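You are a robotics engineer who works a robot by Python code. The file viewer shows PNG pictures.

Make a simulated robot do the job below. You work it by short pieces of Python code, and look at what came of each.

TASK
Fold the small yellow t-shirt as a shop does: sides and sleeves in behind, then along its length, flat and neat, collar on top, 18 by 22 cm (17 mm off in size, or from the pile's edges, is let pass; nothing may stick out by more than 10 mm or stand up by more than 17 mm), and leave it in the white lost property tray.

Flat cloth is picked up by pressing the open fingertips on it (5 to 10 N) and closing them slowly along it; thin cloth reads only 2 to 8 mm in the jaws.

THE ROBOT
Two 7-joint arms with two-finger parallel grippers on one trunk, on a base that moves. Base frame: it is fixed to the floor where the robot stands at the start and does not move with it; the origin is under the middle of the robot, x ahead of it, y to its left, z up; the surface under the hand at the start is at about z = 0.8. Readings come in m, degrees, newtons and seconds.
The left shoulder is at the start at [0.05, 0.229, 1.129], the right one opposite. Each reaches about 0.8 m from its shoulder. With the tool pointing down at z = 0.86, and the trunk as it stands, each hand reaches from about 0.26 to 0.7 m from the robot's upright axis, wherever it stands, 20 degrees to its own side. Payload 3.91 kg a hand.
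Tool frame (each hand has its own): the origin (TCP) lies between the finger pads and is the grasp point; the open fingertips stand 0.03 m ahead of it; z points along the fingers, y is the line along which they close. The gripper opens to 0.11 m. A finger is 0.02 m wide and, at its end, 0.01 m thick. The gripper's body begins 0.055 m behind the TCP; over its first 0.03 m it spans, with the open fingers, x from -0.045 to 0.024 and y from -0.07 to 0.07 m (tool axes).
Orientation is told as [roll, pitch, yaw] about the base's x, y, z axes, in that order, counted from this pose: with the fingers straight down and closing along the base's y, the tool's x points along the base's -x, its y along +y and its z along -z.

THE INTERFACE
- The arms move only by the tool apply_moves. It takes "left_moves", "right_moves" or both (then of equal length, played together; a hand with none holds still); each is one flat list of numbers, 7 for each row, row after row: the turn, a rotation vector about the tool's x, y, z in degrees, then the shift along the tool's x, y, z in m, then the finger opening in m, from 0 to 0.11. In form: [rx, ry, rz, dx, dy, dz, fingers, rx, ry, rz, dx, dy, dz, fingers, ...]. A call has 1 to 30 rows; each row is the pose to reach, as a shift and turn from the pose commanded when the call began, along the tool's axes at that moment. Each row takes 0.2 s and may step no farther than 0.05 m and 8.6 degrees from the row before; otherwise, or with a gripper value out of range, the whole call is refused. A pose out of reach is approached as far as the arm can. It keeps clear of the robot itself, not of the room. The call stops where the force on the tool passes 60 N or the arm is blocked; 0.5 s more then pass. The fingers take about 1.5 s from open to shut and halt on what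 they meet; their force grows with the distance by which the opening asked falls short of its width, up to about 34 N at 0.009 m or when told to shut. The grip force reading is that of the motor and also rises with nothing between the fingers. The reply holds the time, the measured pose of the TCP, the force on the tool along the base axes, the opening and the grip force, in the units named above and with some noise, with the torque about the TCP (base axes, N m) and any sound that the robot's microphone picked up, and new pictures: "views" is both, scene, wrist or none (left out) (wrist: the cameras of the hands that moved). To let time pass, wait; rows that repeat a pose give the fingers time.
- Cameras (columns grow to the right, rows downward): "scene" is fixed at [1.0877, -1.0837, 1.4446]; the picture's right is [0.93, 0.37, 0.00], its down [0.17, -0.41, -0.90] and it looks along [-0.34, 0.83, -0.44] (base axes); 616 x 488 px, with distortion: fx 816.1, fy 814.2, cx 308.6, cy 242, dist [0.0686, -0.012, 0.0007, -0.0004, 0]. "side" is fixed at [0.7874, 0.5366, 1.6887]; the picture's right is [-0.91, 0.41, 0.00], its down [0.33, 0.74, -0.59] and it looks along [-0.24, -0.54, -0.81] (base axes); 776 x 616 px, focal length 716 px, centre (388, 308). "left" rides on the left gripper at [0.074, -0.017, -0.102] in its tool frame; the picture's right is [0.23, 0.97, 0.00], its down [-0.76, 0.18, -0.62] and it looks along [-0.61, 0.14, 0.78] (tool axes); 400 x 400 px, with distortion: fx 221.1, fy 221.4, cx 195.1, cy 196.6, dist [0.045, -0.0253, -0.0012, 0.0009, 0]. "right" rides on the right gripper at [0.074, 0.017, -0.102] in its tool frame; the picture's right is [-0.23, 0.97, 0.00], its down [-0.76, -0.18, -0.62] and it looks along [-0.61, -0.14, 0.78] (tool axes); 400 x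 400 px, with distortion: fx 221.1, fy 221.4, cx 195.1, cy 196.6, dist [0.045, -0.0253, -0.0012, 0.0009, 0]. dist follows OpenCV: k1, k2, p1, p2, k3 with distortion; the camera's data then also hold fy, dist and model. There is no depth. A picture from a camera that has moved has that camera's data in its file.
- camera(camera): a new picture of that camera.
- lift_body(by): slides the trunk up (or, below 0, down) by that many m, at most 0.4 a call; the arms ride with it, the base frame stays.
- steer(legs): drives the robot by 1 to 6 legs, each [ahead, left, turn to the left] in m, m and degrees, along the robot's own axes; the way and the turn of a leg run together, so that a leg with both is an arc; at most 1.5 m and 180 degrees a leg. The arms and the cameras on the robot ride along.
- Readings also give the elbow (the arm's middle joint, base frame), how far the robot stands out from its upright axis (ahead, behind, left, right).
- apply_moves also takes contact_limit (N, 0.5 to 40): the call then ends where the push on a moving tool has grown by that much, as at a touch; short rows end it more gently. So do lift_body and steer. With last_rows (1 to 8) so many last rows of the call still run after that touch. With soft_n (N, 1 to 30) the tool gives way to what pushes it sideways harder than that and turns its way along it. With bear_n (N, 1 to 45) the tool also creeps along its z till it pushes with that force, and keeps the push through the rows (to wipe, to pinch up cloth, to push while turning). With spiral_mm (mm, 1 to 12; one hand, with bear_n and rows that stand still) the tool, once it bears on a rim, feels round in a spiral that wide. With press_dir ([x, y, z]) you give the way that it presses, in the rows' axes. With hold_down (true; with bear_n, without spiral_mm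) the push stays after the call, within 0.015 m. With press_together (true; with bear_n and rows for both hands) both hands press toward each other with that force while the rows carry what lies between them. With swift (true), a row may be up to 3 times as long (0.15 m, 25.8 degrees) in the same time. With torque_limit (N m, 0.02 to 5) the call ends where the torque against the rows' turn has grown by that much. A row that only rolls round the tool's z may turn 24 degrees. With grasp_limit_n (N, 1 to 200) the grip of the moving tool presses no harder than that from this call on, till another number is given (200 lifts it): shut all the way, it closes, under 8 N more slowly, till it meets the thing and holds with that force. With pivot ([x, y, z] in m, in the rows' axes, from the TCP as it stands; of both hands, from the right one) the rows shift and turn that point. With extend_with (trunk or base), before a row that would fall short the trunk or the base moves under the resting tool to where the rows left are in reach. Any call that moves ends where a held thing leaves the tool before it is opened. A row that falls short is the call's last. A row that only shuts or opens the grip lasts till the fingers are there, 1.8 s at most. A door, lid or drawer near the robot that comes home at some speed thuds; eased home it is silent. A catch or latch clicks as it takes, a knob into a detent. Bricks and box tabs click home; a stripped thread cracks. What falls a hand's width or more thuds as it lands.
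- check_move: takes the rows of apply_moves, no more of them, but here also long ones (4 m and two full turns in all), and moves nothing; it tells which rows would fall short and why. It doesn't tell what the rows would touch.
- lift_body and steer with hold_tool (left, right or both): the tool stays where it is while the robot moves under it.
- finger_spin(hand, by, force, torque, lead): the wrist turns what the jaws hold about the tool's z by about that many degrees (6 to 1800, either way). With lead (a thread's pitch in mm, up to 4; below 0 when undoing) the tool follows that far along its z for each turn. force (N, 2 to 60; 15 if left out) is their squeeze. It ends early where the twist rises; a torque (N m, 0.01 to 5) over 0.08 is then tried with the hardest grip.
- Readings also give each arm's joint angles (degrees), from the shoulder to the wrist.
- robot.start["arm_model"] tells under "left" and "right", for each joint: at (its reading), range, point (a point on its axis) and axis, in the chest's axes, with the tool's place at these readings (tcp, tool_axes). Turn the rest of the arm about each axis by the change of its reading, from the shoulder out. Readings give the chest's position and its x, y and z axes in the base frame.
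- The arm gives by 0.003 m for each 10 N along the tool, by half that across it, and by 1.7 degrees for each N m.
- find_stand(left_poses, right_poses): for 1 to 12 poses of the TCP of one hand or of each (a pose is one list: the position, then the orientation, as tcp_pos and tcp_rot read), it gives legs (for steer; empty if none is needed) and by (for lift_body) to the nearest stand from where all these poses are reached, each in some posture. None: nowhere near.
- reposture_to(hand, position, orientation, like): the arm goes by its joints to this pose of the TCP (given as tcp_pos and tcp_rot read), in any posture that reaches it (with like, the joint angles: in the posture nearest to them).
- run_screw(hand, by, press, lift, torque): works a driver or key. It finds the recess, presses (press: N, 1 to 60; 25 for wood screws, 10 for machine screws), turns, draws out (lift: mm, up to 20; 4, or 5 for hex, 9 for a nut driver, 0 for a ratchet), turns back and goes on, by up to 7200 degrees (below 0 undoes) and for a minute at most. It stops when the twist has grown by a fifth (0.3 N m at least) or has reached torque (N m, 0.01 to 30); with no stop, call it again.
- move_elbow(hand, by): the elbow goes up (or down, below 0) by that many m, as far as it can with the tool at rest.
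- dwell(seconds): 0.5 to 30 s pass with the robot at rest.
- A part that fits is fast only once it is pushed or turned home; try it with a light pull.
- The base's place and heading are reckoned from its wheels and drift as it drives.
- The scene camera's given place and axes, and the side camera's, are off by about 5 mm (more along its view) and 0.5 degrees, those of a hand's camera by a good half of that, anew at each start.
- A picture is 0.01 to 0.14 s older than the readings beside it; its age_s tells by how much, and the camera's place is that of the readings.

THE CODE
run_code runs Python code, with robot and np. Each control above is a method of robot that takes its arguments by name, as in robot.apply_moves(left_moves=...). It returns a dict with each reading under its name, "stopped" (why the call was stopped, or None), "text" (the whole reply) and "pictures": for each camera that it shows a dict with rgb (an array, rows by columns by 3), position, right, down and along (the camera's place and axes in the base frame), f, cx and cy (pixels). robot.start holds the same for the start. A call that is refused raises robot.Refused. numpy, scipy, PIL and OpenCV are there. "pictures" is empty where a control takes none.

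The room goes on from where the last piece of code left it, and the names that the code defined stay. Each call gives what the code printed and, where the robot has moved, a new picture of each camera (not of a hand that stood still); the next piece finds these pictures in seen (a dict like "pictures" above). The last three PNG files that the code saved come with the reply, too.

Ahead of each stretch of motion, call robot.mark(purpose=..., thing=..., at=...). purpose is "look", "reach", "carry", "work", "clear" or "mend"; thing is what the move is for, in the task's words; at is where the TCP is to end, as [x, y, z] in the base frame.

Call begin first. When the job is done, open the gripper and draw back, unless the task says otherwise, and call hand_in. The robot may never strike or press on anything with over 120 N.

Request:
begin()

```text
The code runs in /workdir/runs/start0.
t: 0.0
left_tcp_pos: [0.3844, 0.156, 1.1069]
left_tcp_rot: [-0.3, -0.5, -0.2]
left_force: [0.0, 0.0, 0.0]
left_torque: [0.0, 0.0, 0.0]
left_grip_width: 0.11
left_grasp_force: 0.1
left_joint angles: [111.2, 43.0, -83.2, 110.8, -67.8, 103.3, -108.8]
left_elbow: [0.2729, 0.426, 1.218]
right_tcp_pos: [0.5293, -0.2278, 1.1324]
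right_tcp_rot: [0.0, -0.1, -0.4]
right_force: [0.0, 0.0, 0.0]
right_torque: [0.0, 0.0, 0.0]
right_grip_width: 0.11
right_grasp_force: 0.0
right_joint angles: [124.0, 33.4, -111.1, 72.2, -63.2, 97.5, -144.3]
right_elbow: [0.277, -0.384, 1.274]
trunk travel left (down, up): [-0.349, 0.154]
robot x, y, heading: [-0.0016, 0.0021, 0.2]
stands out: [0.58, 0.3, 0.49, 0.46]
chest position: [0.0001, -0.0001, 1.1292]
chest axes: [[1.0, 0.0, 0.0], [0.0, 1.0, 0.0], [0.0, 0.0, 1.0]]
at 0 s; pictures: scene, right, left, side
```

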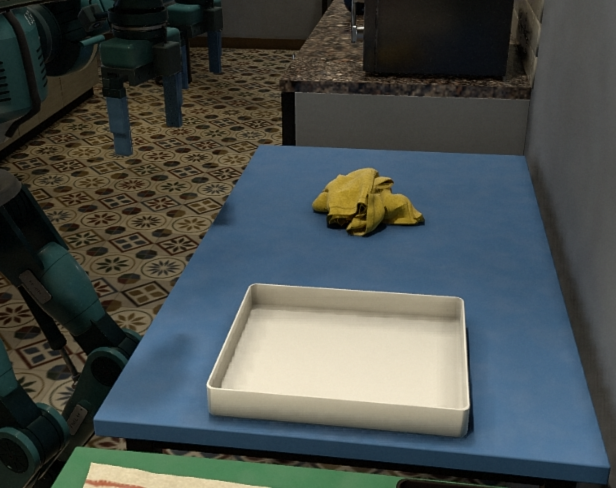

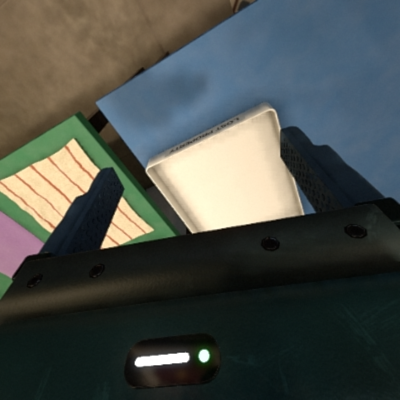

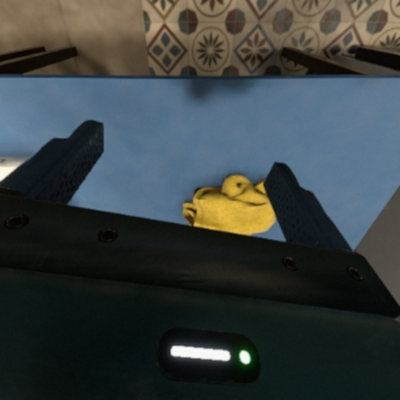

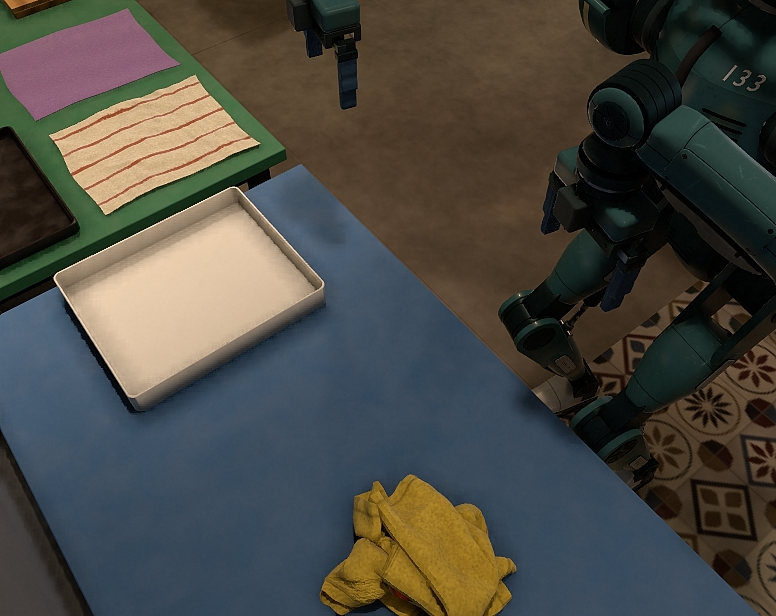

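```python
import numpy as np, cv2, json, os
from PIL import Image
print(robot.start.keys())
for k,v in robot.start.items():
    if k!='pictures': print(k, v)
for k,p in robot.start['pictures'].items():
    print(k,{a:(b if a!='rgb' else b.shape) for a,b in p.items()})
print(os.listdir('.'))
print([m for m in dir(robot) if not m.startswith('_')])
```

```text
dict_keys(['stopped', 'text', 't', 'left_tcp_pos', 'left_tcp_rot', 'left_force', 'left_torque', 'left_grip_width', 'left_grasp_force', 'left_joint angles', 'left_elbow', 'right_tcp_pos', 'right_tcp_rot', 'right_force', 'right_torque', 'right_grip_width', 'right_grasp_force', 'right_joint angles', 'right_elbow', 'trunk travel left (down, up)', 'robot x, y, heading', 'stands out', 'chest position', 'chest axes', 'pictures', 'arm_model'])
stopped None
text t: 0.0
left_tcp_pos: [0.3844, 0.156, 1.1069]
left_tcp_rot: [-0.3, -0.5, -0.2]
left_force: [0.0, 0.0, 0.0]
left_torque: [0.0, 0.0, 0.0]
left_grip_width: 0.11
left_grasp_force: 0.1
left_joint angles: [111.2, 43.0, -83.2, 110.8, -67.8, 103.3, -108.8]
left_elbow: [0.2729, 0.426, 1.218]
right_tcp_pos: [0.5293, -0.2278, 1.1324]
right_tcp_rot: [0.0, -0.1, -0.4]
right_force: [0.0, 0.0, 0.0]
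right_torque: [0.0, 0.0, 0.0]
right_grip_width: 0.11
right_grasp_force: 0.0
right_joint angles: [124.0, 33.4, -111.1, 72.2, -63.2, 97.5, -144.3]
right_elbow: [0.277, -0.384, 1.274]
trunk travel left (down, up): [-0.349, 0.154]
robot x, y, heading: [-0.0016, 0.0021, 0.2]
stands out: [0.58, 0.3, 0.49, 0.46]
chest position: [0.0001, -0.0001, 1.1292]
chest axes: [[1.0, 0.0, 0.0], [0.0, 1.0, 0.0], [0.0, 0.0, 1.0]]
t 0.0
left_tcp_pos [0.3844, 0.156, 1.1069]
left_tcp_rot [-0.3, -0.5, -0.2]
left_force [0.0, 0.0, 0.0]
left_torque [0.0, 0.0, 0.0]
left_grip_width 0.11
left_grasp_force 0.1
left_joint angles [111.2, 43.0, -83.2, 110.8, -67.8, 103.3, -108.8]
left_elbow [0.2729, 0.426, 1.218]
right_tcp_pos [0.5293, -0.2278, 1.1324]
right_tcp_rot [0.0, -0.1, -0.4]
right_force [0.0, 0.0, 0.0]
right_torque [0.0, 0.0, 0.0]
right_grip_width 0.11
right_grasp_force 0.0
right_joint angles [124.0, 33.4, -111.1, 72.2, -63.2, 97.5, -144.3]
right_elbow [0.277, -0.384, 1.274]
trunk travel left (down, up) [-0.349, 0.154]
robot x, y, heading [-0.0016, 0.0021, 0.2]
stands out [0.58, 0.3, 0.49, 0.46]
chest position [0.0001, -0.0001, 1.1292]
chest axes [[1.0, 0.0, 0.0], [0.0, 1.0, 0.0], [0.0, 0.0, 1.0]]
arm_model {'left': {'at': [111.16, 43.02, -83.22, 110.81, -67.83, 103.26, -108.76], 'range': [[-66.0, 170.0], [-23.0, 147.0], [-147.0, 147.0], [2.0, 144.0], [-164.0, 164.0], [-115.0, 115.0], [-172.0, 172.0]], 'point': [[0.05, 0.1646, 0.0], [0.05, 0.229, 0.0], [0.1134, 0.2924, 0.0245], [0.2732, 0.426, 0.0889], [0.3197, 0.3451, 0.1192], [0.3826, 0.1572, 0.1677], [0.3831, 0.1569, 0.1127]], 'axis': [[0.0, -1.0, 0.0], [-0.361, 0.0, 0.9326], [-0.6819, -0.6822, -0.2639], [0.4336, -0.0863, -0.897], [-0.3084, 0.9211, -0.2377], [0.9477, 0.3191, 0.0067], [-0.0091, 0.006, 0.9999]], 'slides': [False, False, False, False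, False, False, False], 'tcp': [0.3843, 0.1561, -0.0223], 'tool_axes': [[-1.0, 0.0028, -0.0091], [0.0028, 1.0, -0.006], [0.0091, -0.006, -0.9999]]}, 'right': {'at': [124.03, 33.44, -111.12, 72.19, -63.22, 97.52, -144.34], 'range': [[-66.0, 170.0], [-23.0, 147.0], [-147.0, 147.0], [2.0, 144.0], [-164.0, 164.0], [-115.0, 115.0], [-172.0, 172.0]], 'point': [[0.05, -0.1646, 0.0], [0.05, -0.229, 0.0], [0.1143, -0.2802, 0.0434], [0.2769, -0.3843, 0.1445], [0.364, -0.3446, 0.1662], [0.529, -0.2278, 0.1932], [0.5291, -0.2278, 0.1382]], 'axis': [[0.0, -1.0, 0.0], [0.5596, 0.0, -0.8288], [0.6916, -0.5511, 0.4669], [-0.3574, 0.3007, 0.8842], [0.8092, 0.5725, 0.1323], [-0.5774, 0.8165, -0.0015], [0.002, -0.0004, -1.0]], 'slides': [False, False, False, False, False, False, False], 'tcp': [0.5294, -0.2278, 0.0032], 'tool_axes': [[-1.0, 0.0068, -0.002], [0.0068, 1.0, -0.0004], [0.002, -0.0004, -1.0]]}}
scene {'position': array([ 1.0877, -1.0837,  1.4446]), 'right': array([0.9272, 0.3746, 0.    ]), 'down': array([ 0.1652, -0.4089, -0.8975]), 'along': array([-0.3362,  0.8322, -0.441 ]), 'f': 816.1, 'cx': 308.6, 'cy': 242.0, 'fy': 814.2, 'dist': array([ 0.0686, -0.012 ,  0.0007, -0.0004,  0.    ]), 'model': 'radial', 'age_s': 0.088, 'rgb': (488, 616, 3)}
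right {'position': array([ 0.4556, -0.2101,  1.2339]), 'right': array([2.320e-01, 9.727e-01, 3.000e-04]), 'down': array([ 0.7596, -0.1814,  0.6246]), 'along': array([ 0.6076, -0.1446, -0.781 ]), 'f': 221.1, 'cx': 195.1, 'cy': 196.6, 'fy': 221.4, 'dist': array([ 0.045 , -0.0253, -0.0012,  0.0009,  0.    ]), 'model': 'radial', 'age_s': 0.099, 'rgb': (400, 400, 3)}
left {'position': array([0.3106, 0.1389, 1.2091]), 'right': array([-0.2264,  0.974 , -0.0077]), 'down': array([0.7561, 0.1807, 0.629 ]), 'along': array([ 0.614 ,  0.1366, -0.7774]), 'f': 221.1, 'cx': 195.1, 'cy': 196.6, 'fy': 221.4, 'dist': array([ 0.045 , -0.0253, -0.0012,  0.0009,  0.    ]), 'model': 'radial', 'age_s': 0.107, 'rgb': (400, 400, 3)}
side {'position': array([0.7874, 0.5366, 1.6887]), 'right': array([-0.9141,  0.4056,  0.    ]), 'down': array([ 0.3269,  0.7368, -0.5919]), 'along': array([-0.24 , -0.541, -0.806]), 'f': 715.6, 'cx': 388.0, 'cy': 308.0, 'age_s': 0.087, 'rgb': (616, 776, 3)}
['now.json', '.link', '.new', '.mark', '.shown', 'printed.txt', 'pics']
['Refused', 'start']
at 0 s; pictures: none, as the robot has not moved
```

```python
from scipy.spatial.transform import Rotation as Rot
def K_of(p):
    return np.array([[p['f'],0,p['cx']],[0,p.get('fy',p['f']),p['cy']],[0,0,1.]]), np.array(p.get('dist',np.zeros(5)),float)
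def Rc(p): return np.array([p['right'],p['down'],p['along']],float)
def proj(p,P):
    P=np.asarray(P,float).reshape(-1,3)
    K,d=K_of(p)
    Q=(P-p['position'])@Rc(p).T
    x=Q[:,0]/Q[:,2]; y=Q[:,1]/Q[:,2]
    r2=x*x+y*y
    f=1+d[0]*r2+d[1]*r2**2+d[4]*r2**3
    xd=x*f+2*d[2]*x*y+d[3]*(r2+2*x*x); yd=y*f+d[2]*(r2+2*y*y)+2*d[3]*x*y
    uv=np.stack([K[0,0]*xd+K[0,2],K[1,1]*yd+K[1,2]],1)
    uv[(Q[:,2]<=0.01)|(r2>2.2)]=-1e4
    return uv
def ray(p,uv):
    K,d=K_of(p)
    n=cv2.undistortPoints(np.array(uv,float).reshape(-1,1,2),K,d).reshape(-1,2)
    D=np.c_[n,np.ones(len(n))]@Rc(p)
    return D/np.linalg.norm(D,axis=1,keepdims=True)
def onz(p,uv,z):
    D=ray(p,uv); t=(z-p['position'][2])/D[:,2]
    return p['position']+D*t[:,None]
def tri(obs):
    A=np.zeros((3,3));b=np.zeros(3)
    for p,uv in obs:
        d=ray(p,uv)[0]; M=np.eye(3)-np.outer(d,d); A+=M; b+=M@p['position']
    X=np.linalg.solve(A,b)
    return X,[np.round(proj(p,X)[0]-uv,1) for p,uv in obs]
def save(name,im): Image.fromarray(im).save(name)
def crop(p,x0,y0,x1,y1,s=4,gain=1.0,grid=True):
    im=p['rgb'][y0:y1,x0:x1]
    im=np.clip(im.astype(float)*gain,0,255).astype(np.uint8)
    im=cv2.resize(im,None,fx=s,fy=s,interpolation=cv2.INTER_CUBIC)
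    if grid:
        for x in range((x0//20+1)*20,x1,20):
            X=int((x-x0+.5)*s); cv2.line(im,(X,0),(X,8),(255,255,255),1); cv2.putText(im,str(x),(X-12,20),0,0.38,(255,255,255),1)
        for y in range((y0//20+1)*20,y1,20):
            Y=int((y-y0+.5)*s); cv2.line(im,(0,Y),(8,Y),(255,255,255),1); cv2.putText(im,str(y),(10,Y+4),0,0.38,(255,255,255),1)
    return im
def top(p,z,xr=(0.3,1.1),yr=(-0.5,0.7),res=0.001,gain=1.0,grid=True):
    # picture: up = +x, right = -y (robot's view)
    xs=np.arange(xr[1],xr[0],-res); ys=np.arange(yr[1],yr[0],-res)
    X,Y=np.meshgrid(xs,ys,indexing='ij')
    uv=proj(p,np.stack([X.ravel(),Y.ravel(),np.full(X.size,z)],1)).astype(np.float32)
    im=cv2.remap(p['rgb'],uv[:,0].reshape(X.shape),uv[:,1].reshape(X.shape),cv2.INTER_CUBIC)
    im=np.clip(im.astype(float)*gain,0,255).astype(np.uint8)
    if grid:
        ov=im.copy()
        for x in np.arange(np.ceil(xr[0]/.05)*.05,xr[1],.05):
            r=int(round((xr[1]-x)/res)); cv2.line(ov,(0,r),(im.shape[1],r),(255,255,255),1)
        for y in np.arange(np.ceil(yr[0]/.05)*.05,yr[1],.05):
            c=int(round((yr[1]-y)/res)); cv2.line(ov,(c,0),(c,im.shape[0]),(255,255,255),1)
        im=cv2.addWeighted(im,0.8,ov,0.2,0)
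        for x in np.arange(np.ceil(xr[0]/.05)*.05,xr[1],.05):
            r=int(round((xr[1]-x)/res)); cv2.putText(im,'%.2f'%x,(2,r+4),0,0.4,(255,255,255),1)
        for y in np.arange(np.ceil(yr[0]/.05)*.05,yr[1],.05):
            c=int(round((yr[1]-y)/res)); cv2.putText(im,'%.2f'%y,(c-16,12),0,0.4,(255,255,255),1)
    return im
P0=robot.start['pictures']
sc,sd=P0['scene'],P0['side']
print('table corner',tri([(sc,(93,421)),(sd,(301,165))]))
for a,b in [((249,285),(325,284)),((207,384),(236,186)),((470,409),(54,275)),((464,298),(134,402))]:
    print('tray',tri([(sc,a),(sd,b)]))
print(onz(sc,[(93,421),(259,145),(525,156),(610,467)],0.8))
save('a.png',crop(sd,300,455,540,616,4,1.4))
save('b.png',crop(sc,295,150,440,250,6,1.4))
save('c.png',np.vstack([top(sd,0.8,res=0.0015),top(sc,0.8,res=0.0015)]))
```

```text
table corner (array([ 0.53356397, -0.42430862,  0.79345705]), [array([0.8, 0.3]), array([ 0.3, -0.5])])
tray (array([ 0.60096728, -0.11417026,  0.83958802]), [array([1.4, 0.6]), array([ 1.1, -1. ])])
tray (array([ 0.66451093, -0.36553536,  0.84447958]), [array([1. , 0.4]), array([ 0.5, -0.6])])
tray (array([ 0.97278904, -0.29227589,  0.84428038]), [array([0.6, 0. ]), array([ 0.4, -0.2])])
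tray (array([ 0.90915368, -0.02895075,  0.8391325 ]), [array([0.5, 0. ]), array([ 0.4, -0.3])])
[[ 0.53780527 -0.43065885  0.8       ]
 [ 0.29271909  0.57152813  0.8       ]
 [ 0.88513715  0.72762073  0.8       ]
 [ 1.13157649 -0.27758114  0.8       ]]
at 0 s; pictures: a.png, b.png, c.png
```

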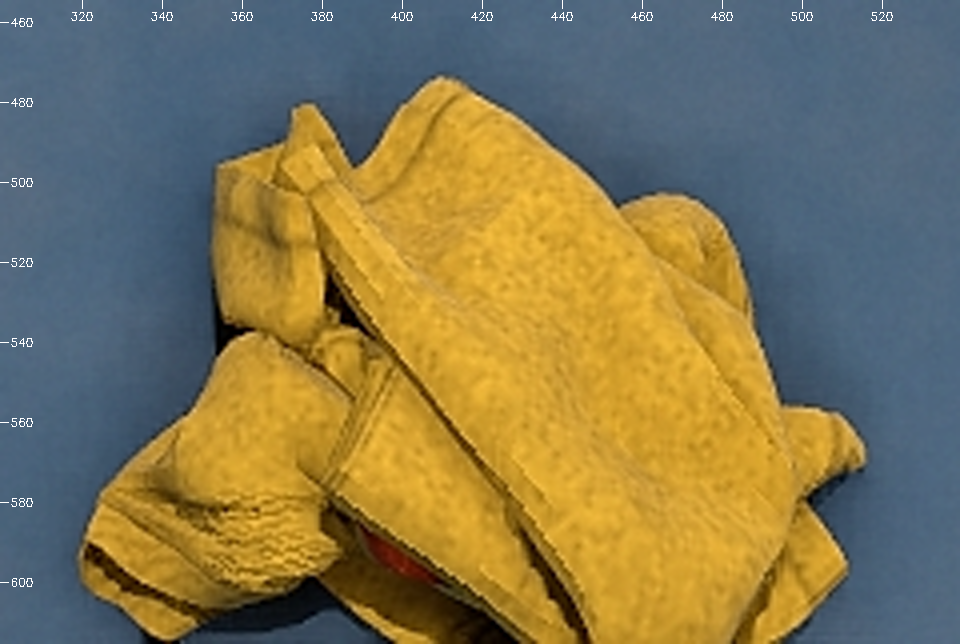

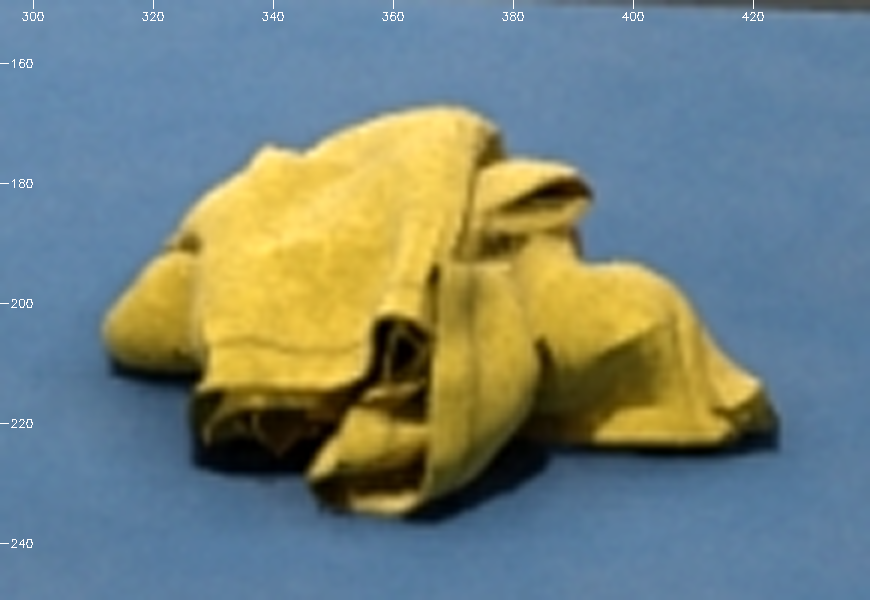

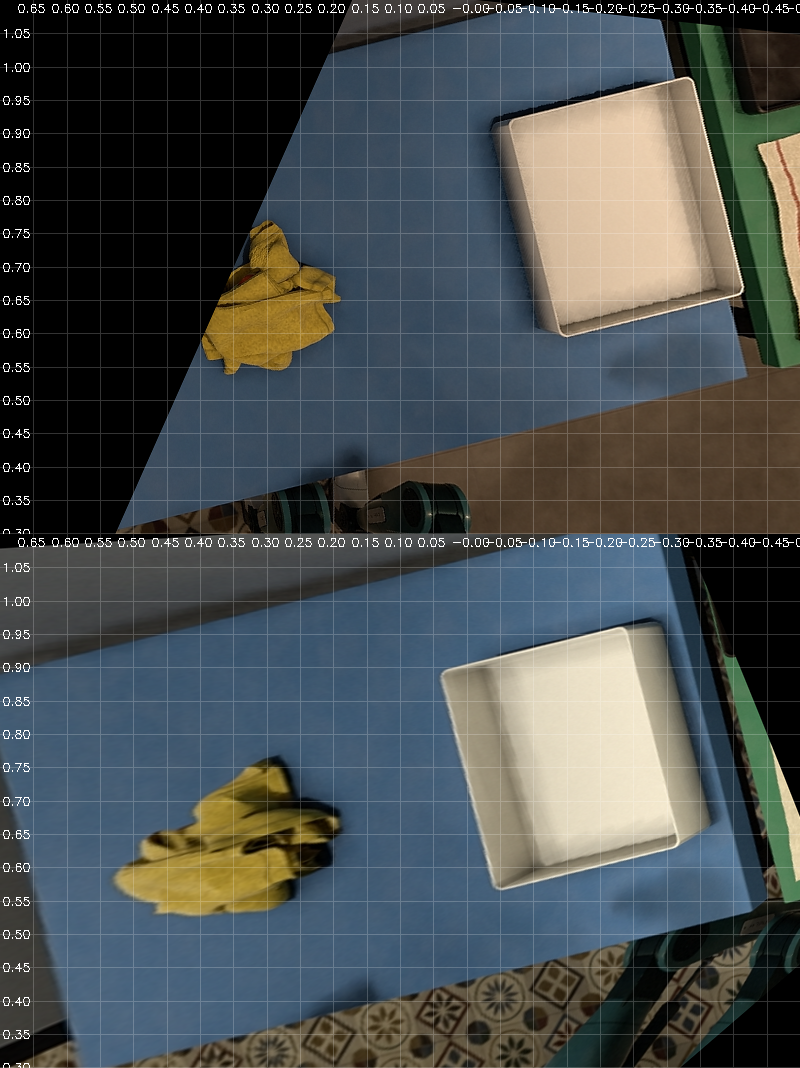

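```python
save('a.png',crop(sd,470,150,776,520,3,2.2))
save('b.png',crop(sc,0,150,200,488,3,2.5))
save('c.png',crop(P0['left'],0,0,400,260,3,1.2))
print(os.listdir('pics'))
```

```text
['001_scene.png', '001_right.png', '000_scene.png', '000_left.json', '001_right.json', '000_left.png', '000_scene.json', '001_side.png', '001_side.json', '000_right.png', '001_left.png', '001_left.json', '000_side.json', '001_scene.json', '000_right.json', '000_side.png']
at 0 s; pictures: a.png, b.png, c.png
```

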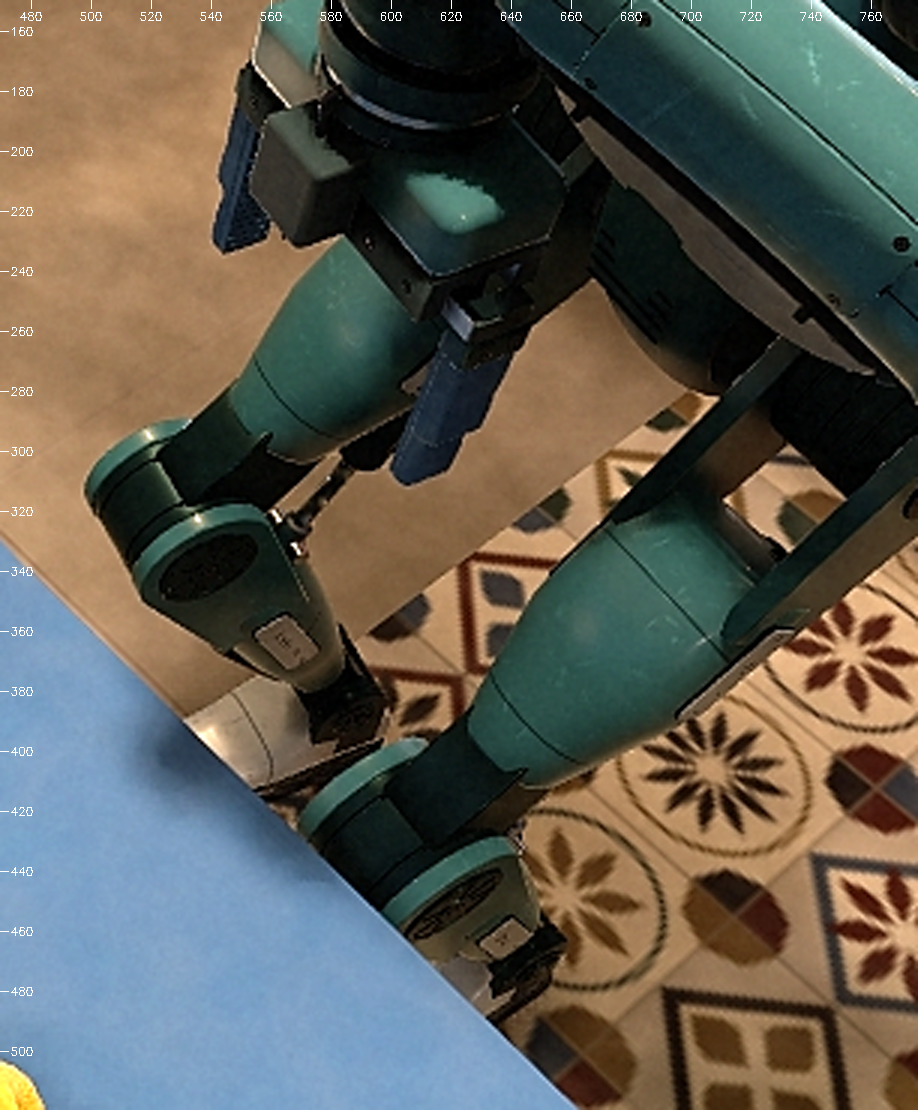

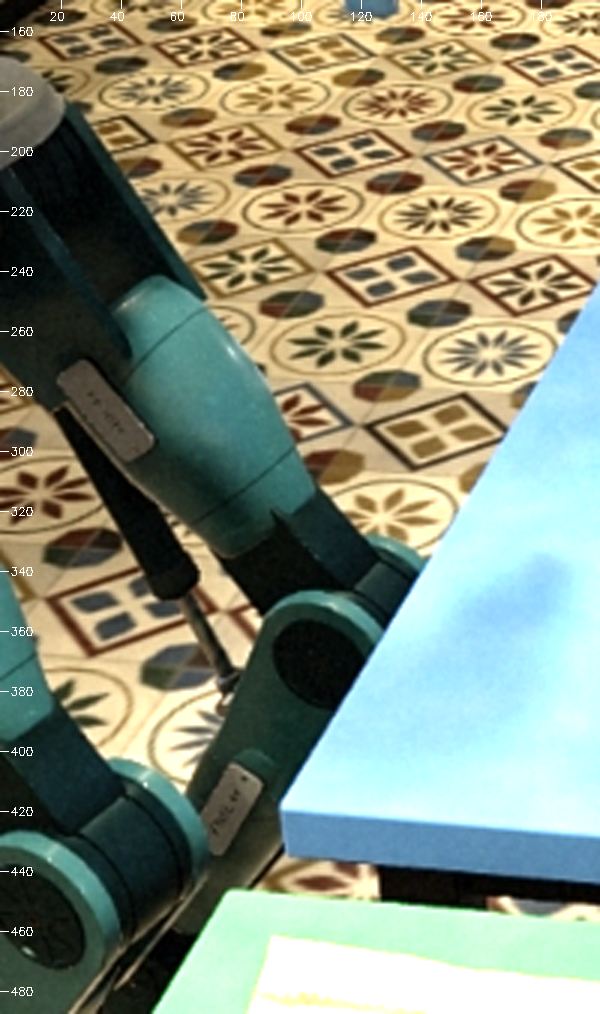

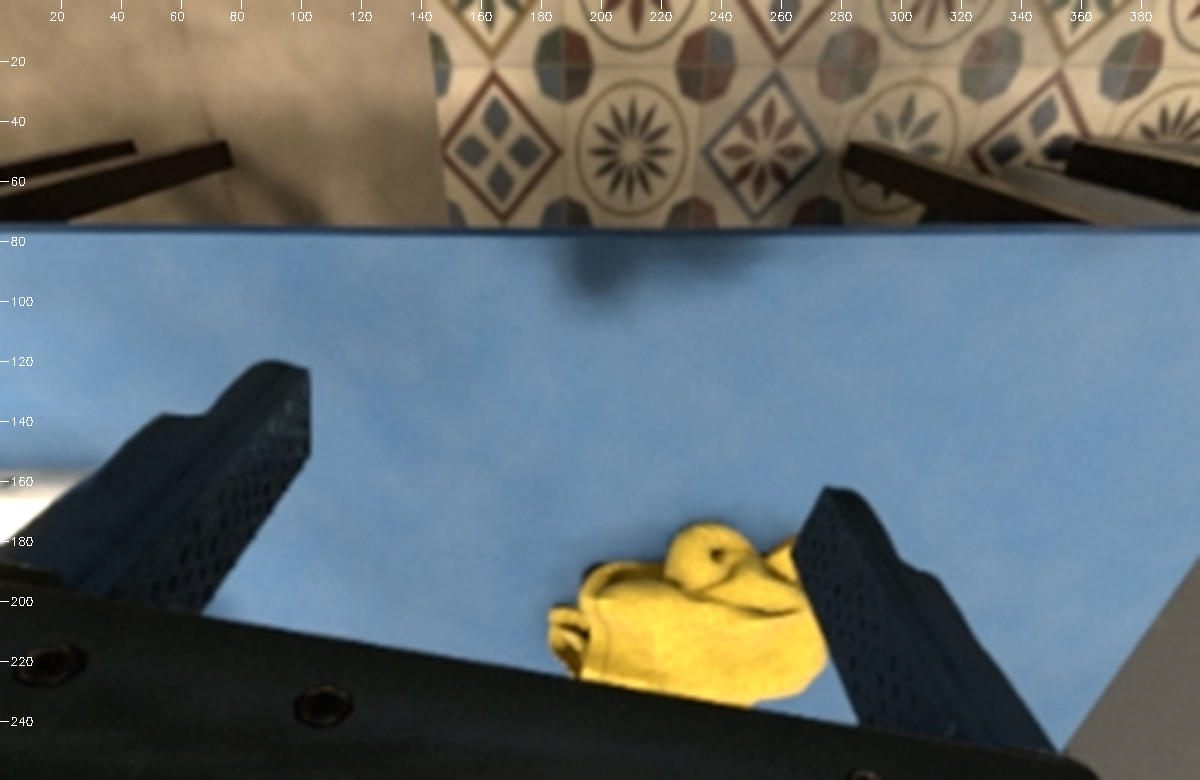

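```python
TH=np.radians(13.8)
RT=Rot.from_euler('z',TH).as_matrix()      # table frame -> base
def T2B(p): return np.asarray(p,float)@RT.T
def B2T(p): return np.asarray(p,float)@RT
print(B2T(onz(sd,[(301,165),(500,355),(700,546),(775,615)],0.795)).round(4))
print(B2T(onz(sc,[(93,421),(259,145),(525,156),(610,467)],0.795)).round(4))
R0=np.diag([-1.,1,-1])
def rpy2R(r): return Rot.from_euler('xyz',r,degrees=True).as_matrix()@R0
def R2rpy(R): return Rot.from_matrix(R@R0).as_euler('xyz',degrees=True)
S=dict(robot.start)
def upd(r):
    global S
    S.update({k:v for k,v in r.items() if k!='pictures'}); return r
def pose(h): return B2T(S[h+'_tcp_pos']), RT.T@rpy2R(S[h+'_tcp_rot'])
def st():
    print('t',S['t'],'stopped',S['stopped'])
    for h in('left','right'):
        p,R=pose(h); print(h,'T',p.round(4),'rpy',R2rpy(R).round(1),'w',S[h+'_grip_width'],'gf',S[h+'_grasp_force'],'F',B2T(S[h+'_force']).round(1),'q',S[h+'_joint angles'],'el',B2T(S[h+'_elbow']).round(2))
    print('chest',B2T(S['chest position']).round(3),S['robot x, y, heading'])
tgt=T2B([0.18,0.06,0])[:2]-np.array(S['robot x, y, heading'][:2])
a=np.radians((13.8+0.2)/2)
leg=np.array([[np.cos(a),np.sin(a)],[-np.sin(a),np.cos(a)]])@tgt
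robot.mark(purpose='reach',thing='yellow t-shirt',at=list(T2B([0.564,0.216,1.107])))
r=upd(robot.steer(legs=[[float(leg[0]),float(leg[1]),13.6]]))
print(r['text']); st()
```

```text
[[ 0.419  -0.5373  0.795 ]
 [ 0.4129 -0.0163  0.795 ]
 [ 0.4088  0.3428  0.795 ]
 [ 0.4051  0.4482  0.795 ]]
[[ 0.4166 -0.5406  0.795 ]
 [ 0.4177  0.4991  0.795 ]
 [ 1.035   0.5095  0.795 ]
 [ 1.0345 -0.5335  0.795 ]]
t: 1.8
left_tcp_pos: [0.4976, 0.3445, 1.1066]
left_tcp_rot: [-0.4, -0.5, 13.6]
left_force: [0.0, 0.1, -0.1]
left_torque: [-0.01, 0.0, 0.0]
left_grip_width: 0.11
left_grasp_force: 0.1
left_joint angles: [111.2, 43.0, -83.2, 110.8, -67.8, 103.3, -108.8]
left_elbow: [0.3248, 0.5799, 1.2181]
right_tcp_pos: [0.7297, 0.0059, 1.1324]
right_tcp_rot: [0.0, -0.1, 13.4]
right_force: [0.0, 0.1, -0.2]
right_torque: [0.0, -0.01, 0.01]
right_grip_width: 0.11
right_grasp_force: 0.0
right_joint angles: [124.0, 33.4, -111.1, 72.2, -63.2, 97.5, -144.3]
right_elbow: [0.5211, -0.2061, 1.274]
trunk travel left (down, up): [-0.349, 0.154]
robot x, y, heading: [0.1587, 0.1012, 13.7]
stands out: [0.58, 0.3, 0.49, 0.46]
chest position: [0.1613, 0.1013, 1.1293]
chest axes: [[0.9713, 0.2379, -0.0004], [-0.2379, 0.9713, -0.0003], [0.0003, 0.0004, 1.0]]
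t 1.8 stopped None
left T [0.5654 0.2159 1.1066] rpy [-0.4 -0.5 -0.2] w 0.11 gf 0.1 F [ 0.   0.1 -0.1] q [111.2, 43.0, -83.2, 110.8, -67.8, 103.3, -108.8] el [0.45 0.49 1.22]
right T [ 0.71   -0.1683  1.1324] rpy [-0.  -0.1 -0.4] w 0.11 gf 0.0 F [ 0.   0.1 -0.2] q [124.0, 33.4, -111.1, 72.2, -63.2, 97.5, -144.3] el [ 0.46 -0.32  1.27]
chest [0.181 0.06  1.129] [0.1587, 0.1012, 13.7]
at 2 s; pictures: scene, right, left, side
```

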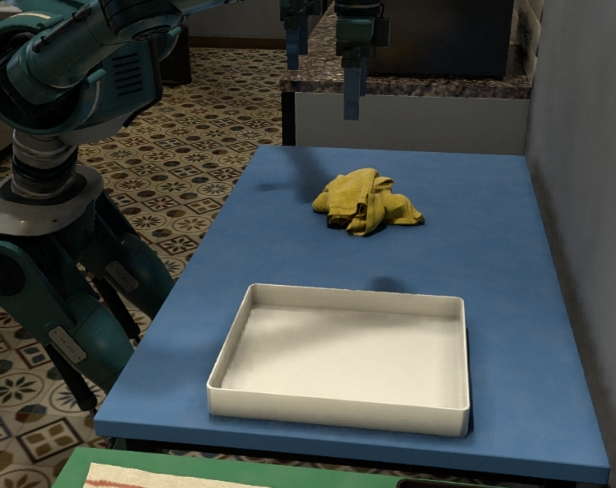

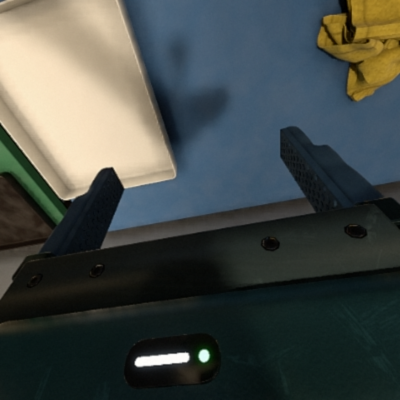

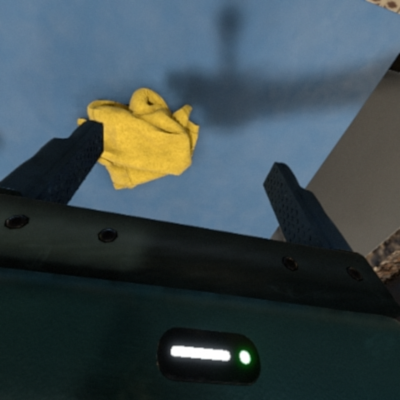

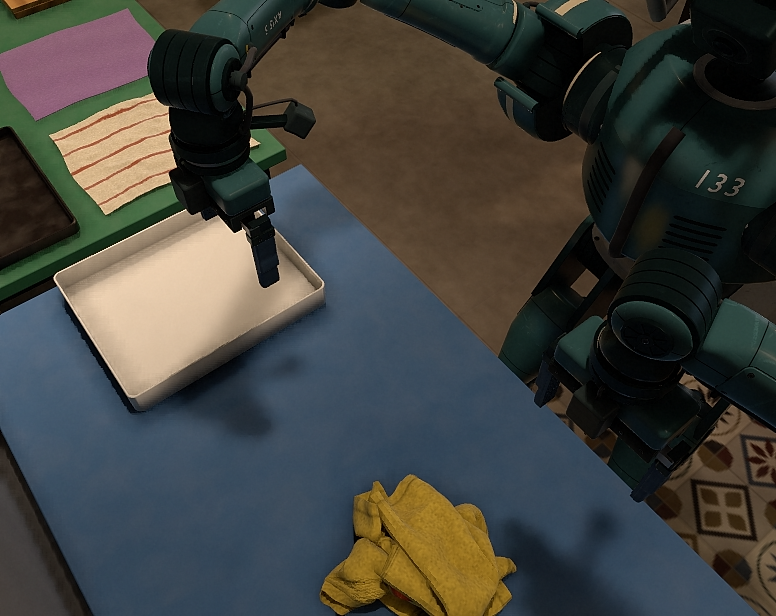

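```python
def cam(name,n=4):
    ps=[]
    for i in range(n):
        r=robot.camera(camera=name); ps.append(r['pictures'][name])
    p=dict(ps[-1]); p['rgb']=np.mean([q['rgb'].astype(float) for q in ps],0).round().astype(np.uint8)
    p['position']=np.mean([q['position'] for q in ps],0)
    return toT(p)
def toT(p):
    p=dict(p)
    for k in('position','right','down','along'): p[k]=B2T(p[k])
    return p
def enh(im,lo=1,hi=99.5):
    f=im.astype(float); g=f[...,0]*0.5+f[...,1]*0.5
    m=ymask(im)
    if m.sum()<50: return im
    a,b=np.percentile(g[m],[lo,hi]); 
    return np.clip((f-a*0.5)/(b-a*0.5)*235,0,255).astype(np.uint8)
def ymask(im):
    f=im.astype(float)+1
    return (f[...,0]>1.9*f[...,2])&(f[...,1]>1.55*f[...,2])&(f[...,0]>30)&(f[...,1]>0.6*f[...,0])
L=cam('left'); Rr=cam('right'); SD=cam('side'); SC=cam('scene')
print(robot.camera(camera='side')['text'])
save('a.png',np.hstack([crop(L,70,80,210,200,5,1.0),crop(Rr,300,0,400,120,5,1.5)]))
save('b.png',crop(SD,310,465,530,616,5,1.4))
save('c.png',crop(SC,300,155,435,245,8,1.4))
```

```text
taken
at 2 s; pictures: a.png, b.png, c.png
```

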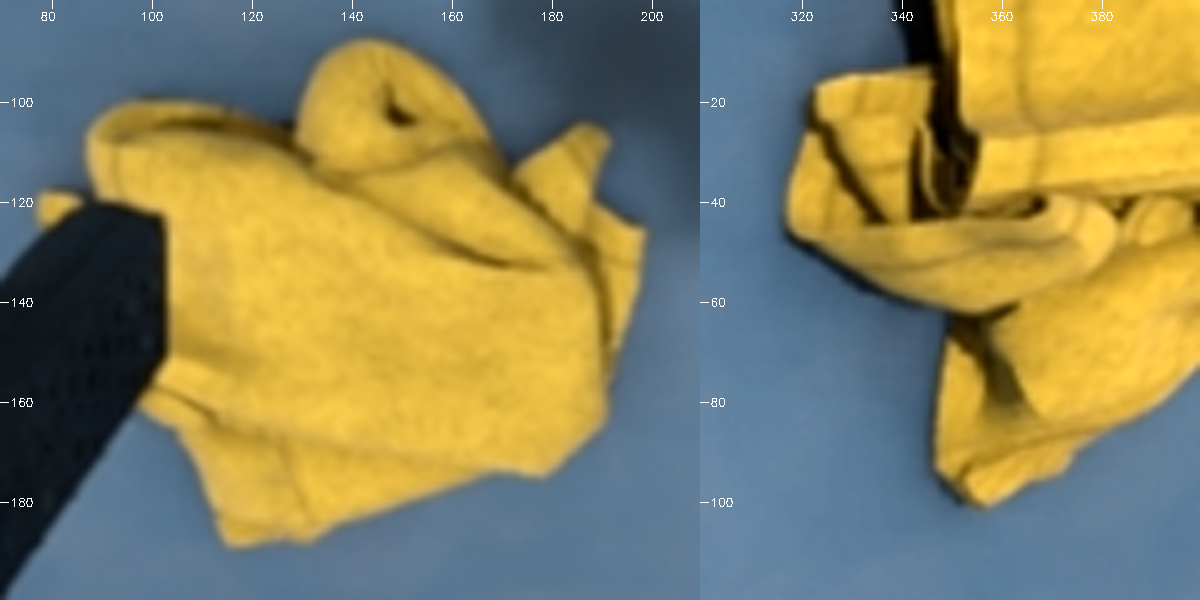

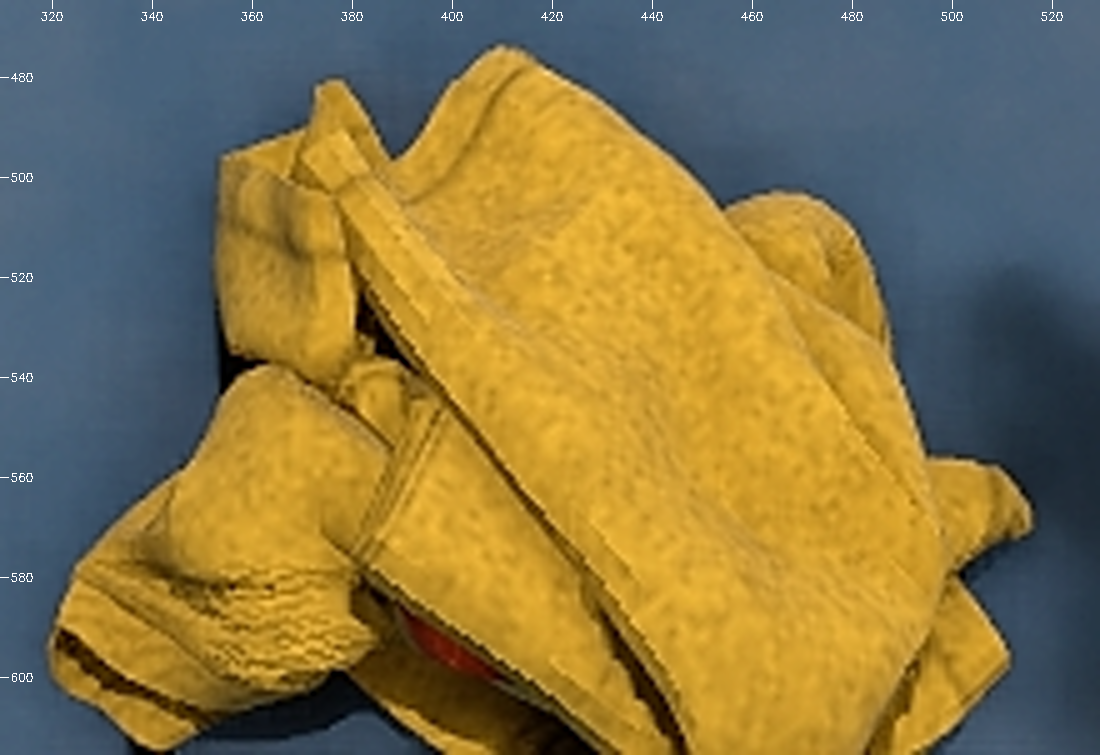

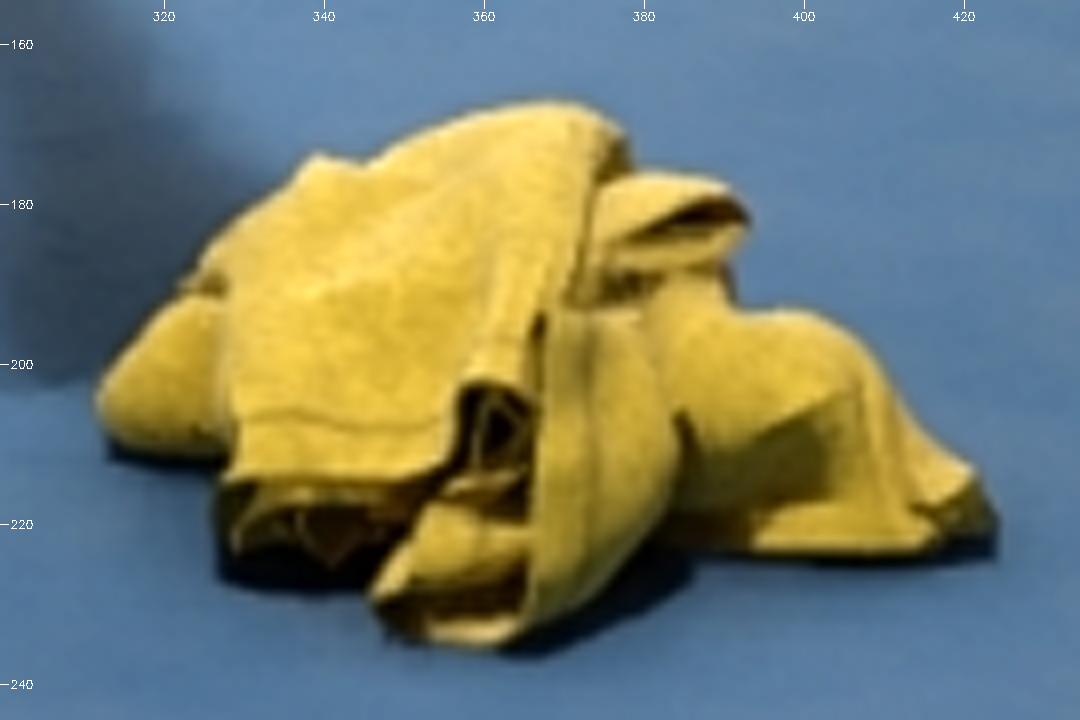

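```python
from scipy.spatial.transform import Slerp
from scipy.interpolate import PchipInterpolator
CMD={h:list(pose(h))+[0.11] for h in('left','right')}
def ori(yaw=0,pitch=0,roll=0): return rpy2R([roll,pitch,yaw])
def axes(z,y):
    z=np.array(z,float); z/=np.linalg.norm(z); y=np.array(y,float); y-=z*(y@z); y/=np.linalg.norm(y)
    return np.stack([np.cross(y,z),y,z],1)
def rows_of(h,seq):
    p0,Rr0,_=CMD[h]; out=[]
    for p,R,g in seq:
        out+=list(np.degrees(Rot.from_matrix(Rr0.T@R).as_rotvec()))+list(Rr0.T@(np.asarray(p)-p0))+[float(np.clip(g,0,0.11))]
    return [float(x) for x in out]
def plan(wps,step=0.04,dstep=7.5,ease=True,nmin=1):
    # wps: {hand:[(p,R,g),...]} equal length; None keeps previous value
    full={}
    for h,w in wps.items():
        cur=list(CMD[h]); l=[tuple(cur)]
        for p,R,g in w:
            cur=[cur[0] if p is None else np.array(p,float),cur[1] if R is None else R,cur[2] if g is None else g]; l.append(tuple(cur))
        full[h]=l
    n=len(next(iter(full.values())))
    d=[max(max(np.linalg.norm(l[i+1][0]-l[i][0])/step,np.degrees(Rot.from_matrix(l[i][1].T@l[i+1][1]).magnitude())/dstep) for l in full.values())+1e-3 for i in range(n-1)]
    s=np.r_[0,np.cumsum(d)]
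    N=max(nmin,int(np.ceil(s[-1]))+(1 if ease and s[-1]>2 else 0))
    while True:
        w=np.ones(N)
        if ease and N>=4: w[0]=0.55; w[-1]=0.45
        t=np.cumsum(w)/w.sum()*s[-1]; t[-1]=s[-1]
        seqs={}; ok=True
        for h,l in full.items():
            P=np.array([a[0] for a in l]); 
            Pp=PchipInterpolator(s,P)(t) if n>2 else P[0]+(P[1]-P[0])*(t/s[-1])[:,None]
            Rs=Slerp(s,Rot.from_matrix([a[1] for a in l]))(t).as_matrix()
            G=np.interp(t,s,[a[2] for a in l])
            seqs[h]=list(zip(Pp,Rs,G))
            if np.linalg.norm(np.diff(np.vstack([P[0],Pp]),axis=0),axis=1).max()>0.0495: ok=False
            RR=[l[0][1]]+list(Rs)
            if max(np.degrees(Rot.from_matrix(RR[i].T@RR[i+1]).magnitude()) for i in range(N))>8.4: ok=False
        if ok: return seqs
        N+=1
def chk(seqs):
    n=len(next(iter(seqs.values())))
    idx=list(range(n)) if n<=30 else sorted(set(np.linspace(0,n-1,30).round().astype(int)))
    r=robot.check_move(**{h+'_moves':rows_of(h,[s[i] for i in idx]) for h,s in seqs.items()})
    return r['text']
LOG=[]
def run(seqs,views='none',**kw):
    n=len(next(iter(seqs.values())))
    for i in range(0,n,30):
        part={h:s[i:i+30] for h,s in seqs.items()}
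        a={h+'_moves':rows_of(h,s) for h,s in part.items()}
        if views!='none': a['views']=views
        r=upd(robot.apply_moves(**a,**kw)); LOG.append(r['text'])
        for h,s in part.items():
            p,R=pose(h); e=np.linalg.norm(p-s[-1][0]); ea=np.degrees(Rot.from_matrix(R.T@s[-1][1]).magnitude())
            if r['stopped'] or 'bear_n' in kw or 'soft_n' in kw or e>0.004 or ea>2:
                if not(r['stopped'] or 'bear_n' in kw): print('off',h,(p-s[-1][0]).round(4),round(ea,1))
                CMD[h]=[p,R,s[-1][2]]
            else: CMD[h]=[np.array(s[-1][0]),s[-1][1],s[-1][2]]
        if r['stopped']: print('STOPPED',r['stopped']); break
    return r
def mark(purpose,thing,p): robot.mark(purpose=purpose,thing=thing,at=[float(x) for x in T2B(p)])
X,e=tri([(SC,(361,203)),(SD,(375,495)),(Rr,(355,32))]); print('ridge end',X,e)
X,e=tri([(SC,(347,229)),(SD,(375,481)),(Rr,(323,17))]); print('low corner',X,e)
X,e=tri([(SC,(376,194)),(SD,(377,535)),(Rr,(380,47))]); print('ruffle top',X,e)
X,e=tri([(SC,(393,182)),(SD,(381,577))]); print('seam end',X,e)
sq=plan({'left':[([0.675,0.075,0.97],ori(90),0.07)]})
print(len(sq['left']),chk(sq))
```

```text
ridge end [0.70112003 0.05939924 0.85031205] [array([2.2, 0.1]), array([-0.2, -0.9]), array([ 0.9, -3.3])]
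low corner [0.67926214 0.03166653 0.80918568] [array([2.3, 0.1]), array([ 0.8, -0.9]), array([ 0. , -2.2])]
ruffle top [0.7274762  0.09900205 0.85147778] [array([3.1, 1. ]), array([ 0.2, -2.6]), array([ 2.8, -3.6])]
seam end [0.75352173 0.1444326  0.86031205] [array([1.6, 0.3]), array([ 2.1, -1.7])]
14 every row is in reach
at 2 s; pictures: scene, side
```

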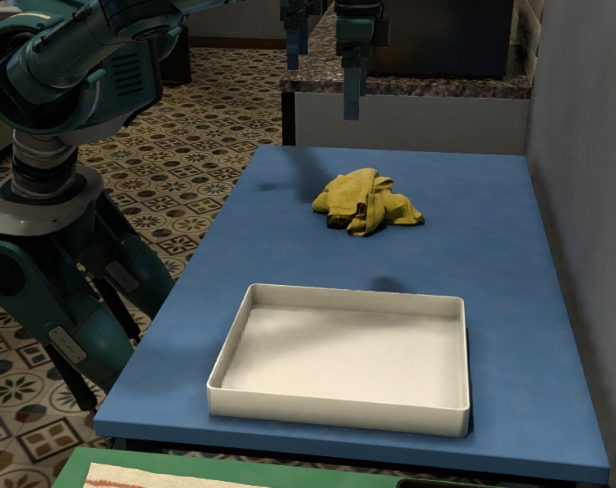

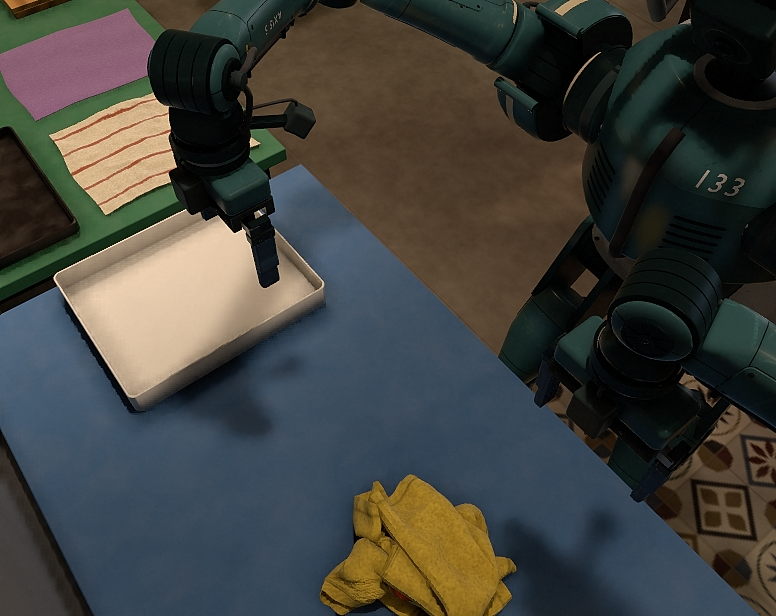

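```python
sq=plan({'left':[([0.70,0.075,0.95],ori(90),0.07)]})
mark('reach','yellow t-shirt hem',[0.70,0.075,0.95])
run(sq); st()
L=cam('left')
save('a.png',crop(L,40,20,360,260,3,1.0))
```

```text
t 5.1 stopped None
left T [0.7    0.0747 0.9501] rpy [ 0.1  0.1 89.9] w 0.071 gf 0.1 F [-0.1 -0.3 -0.2] q [97.0, 10.7, -99.0, 72.5, -80.9, 84.7, -29.3] el [0.54 0.33 1.16]
right T [ 0.7104 -0.1683  1.1326] rpy [-0.  -0.1 -0.4] w 0.11 gf 0.1 F [-0.  -0.2  0.1] q [124.0, 33.5, -111.1, 72.2, -63.2, 97.5, -144.3] el [ 0.46 -0.32  1.27]
chest [0.181 0.06  1.13 ] [0.1591, 0.1015, 13.7]
at 5 s; pictures: scene, left, side, a.png
```

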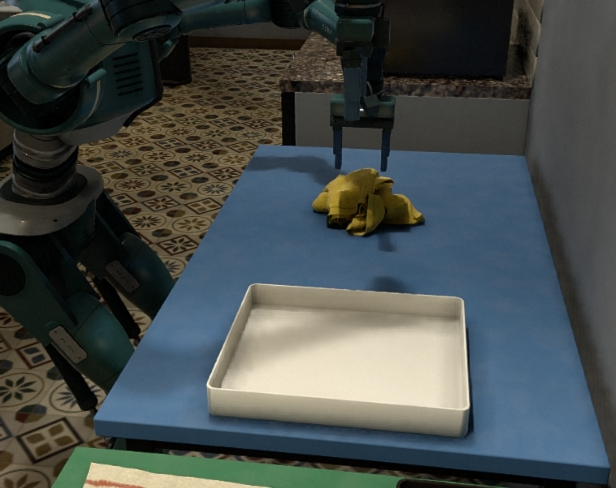

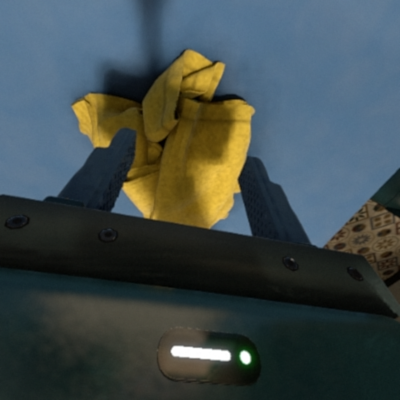

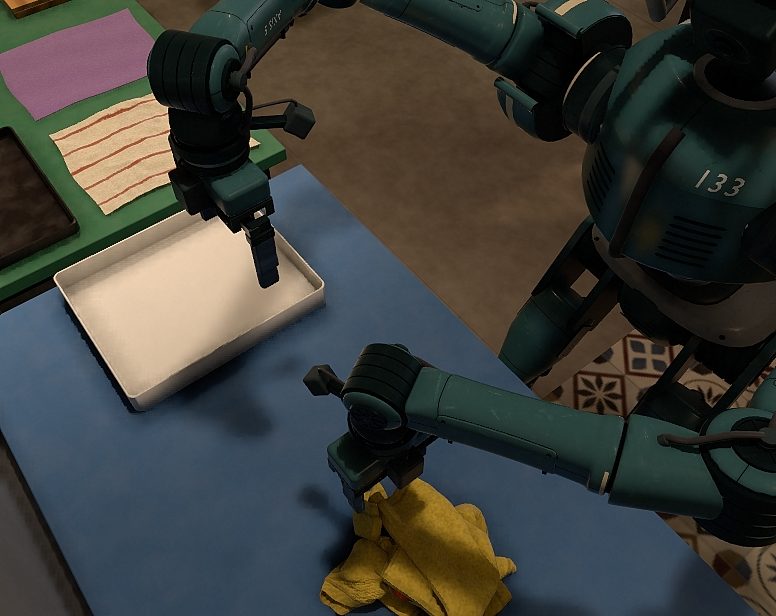

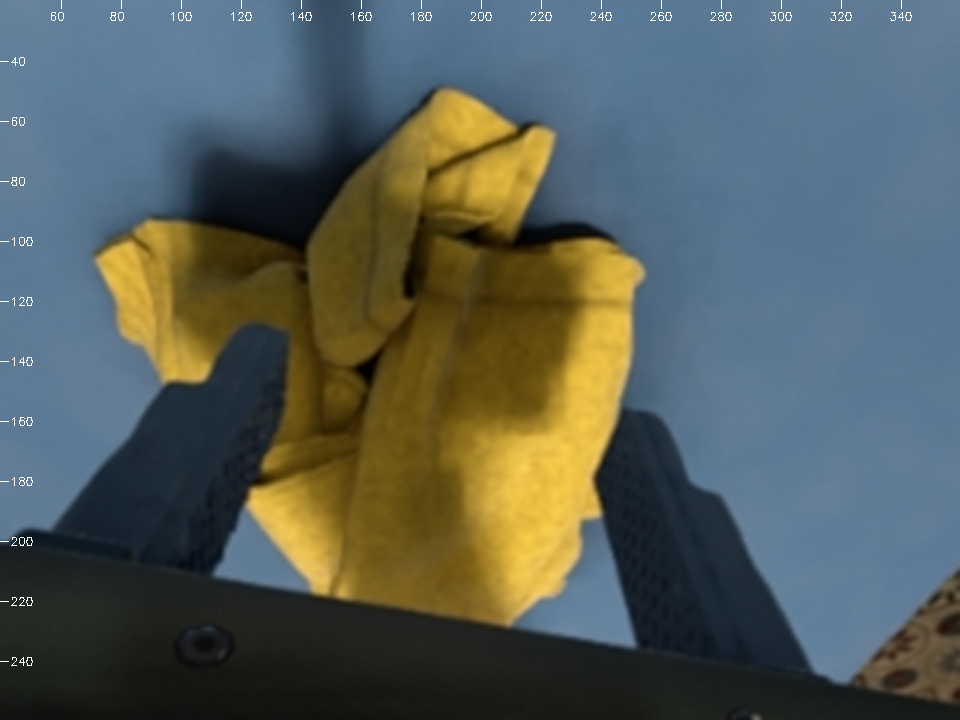

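```python
print(tri([(L,(88,93)),(SD,(324,578)),(SC,(416,222))]))
print(tri([(L,(72,105)),(SD,(320,596)),(SC,(424,222))]))
print(tri([(L,(187,49)),(SD,(354,496)),(SC,(362,235))]))
print(tri([(L,(223,63)),(SD,(375,481)),(SC,(347,229))]))
print(onz(L,[(72,105),(88,93),(95,147),(142,105)],0.805))
save('a.png',crop(L,60,80,170,190,8,1.2))
save('b.png',top(L,0.81,(0.6,0.88),(-0.02,0.22),0.0004,1.1))
save('c.png',top(SD,0.81,(0.6,0.88),(-0.02,0.22),0.0004,1.4))
```

```text
(array([0.8037828 , 0.08709618, 0.80630402]), [array([7.3, 5.2]), array([-3. , -2.1]), array([ 2.8, -0. ])])
(array([0.81971961, 0.10167212, 0.80324166]), [array([9.6, 2.7]), array([-2.9, -0.9]), array([ 3.4, -1.2])])
(array([0.71172673, 0.02625132, 0.80047877]), [array([7.7, 4.8]), array([-0.6, -1.8]), array([4.7, 0.7])])
(array([0.67993404, 0.02915973, 0.80834344]), [array([3.4, 4.5]), array([-0.7, -1.8]), array([2.5, 1.1])])
[[0.82851705 0.10041908 0.805     ]
 [0.81125583 0.08411411 0.805     ]
 [0.80739707 0.14483685 0.805     ]
 [0.75636368 0.082968   0.805     ]]
at 5 s; pictures: a.png, b.png, c.png
```

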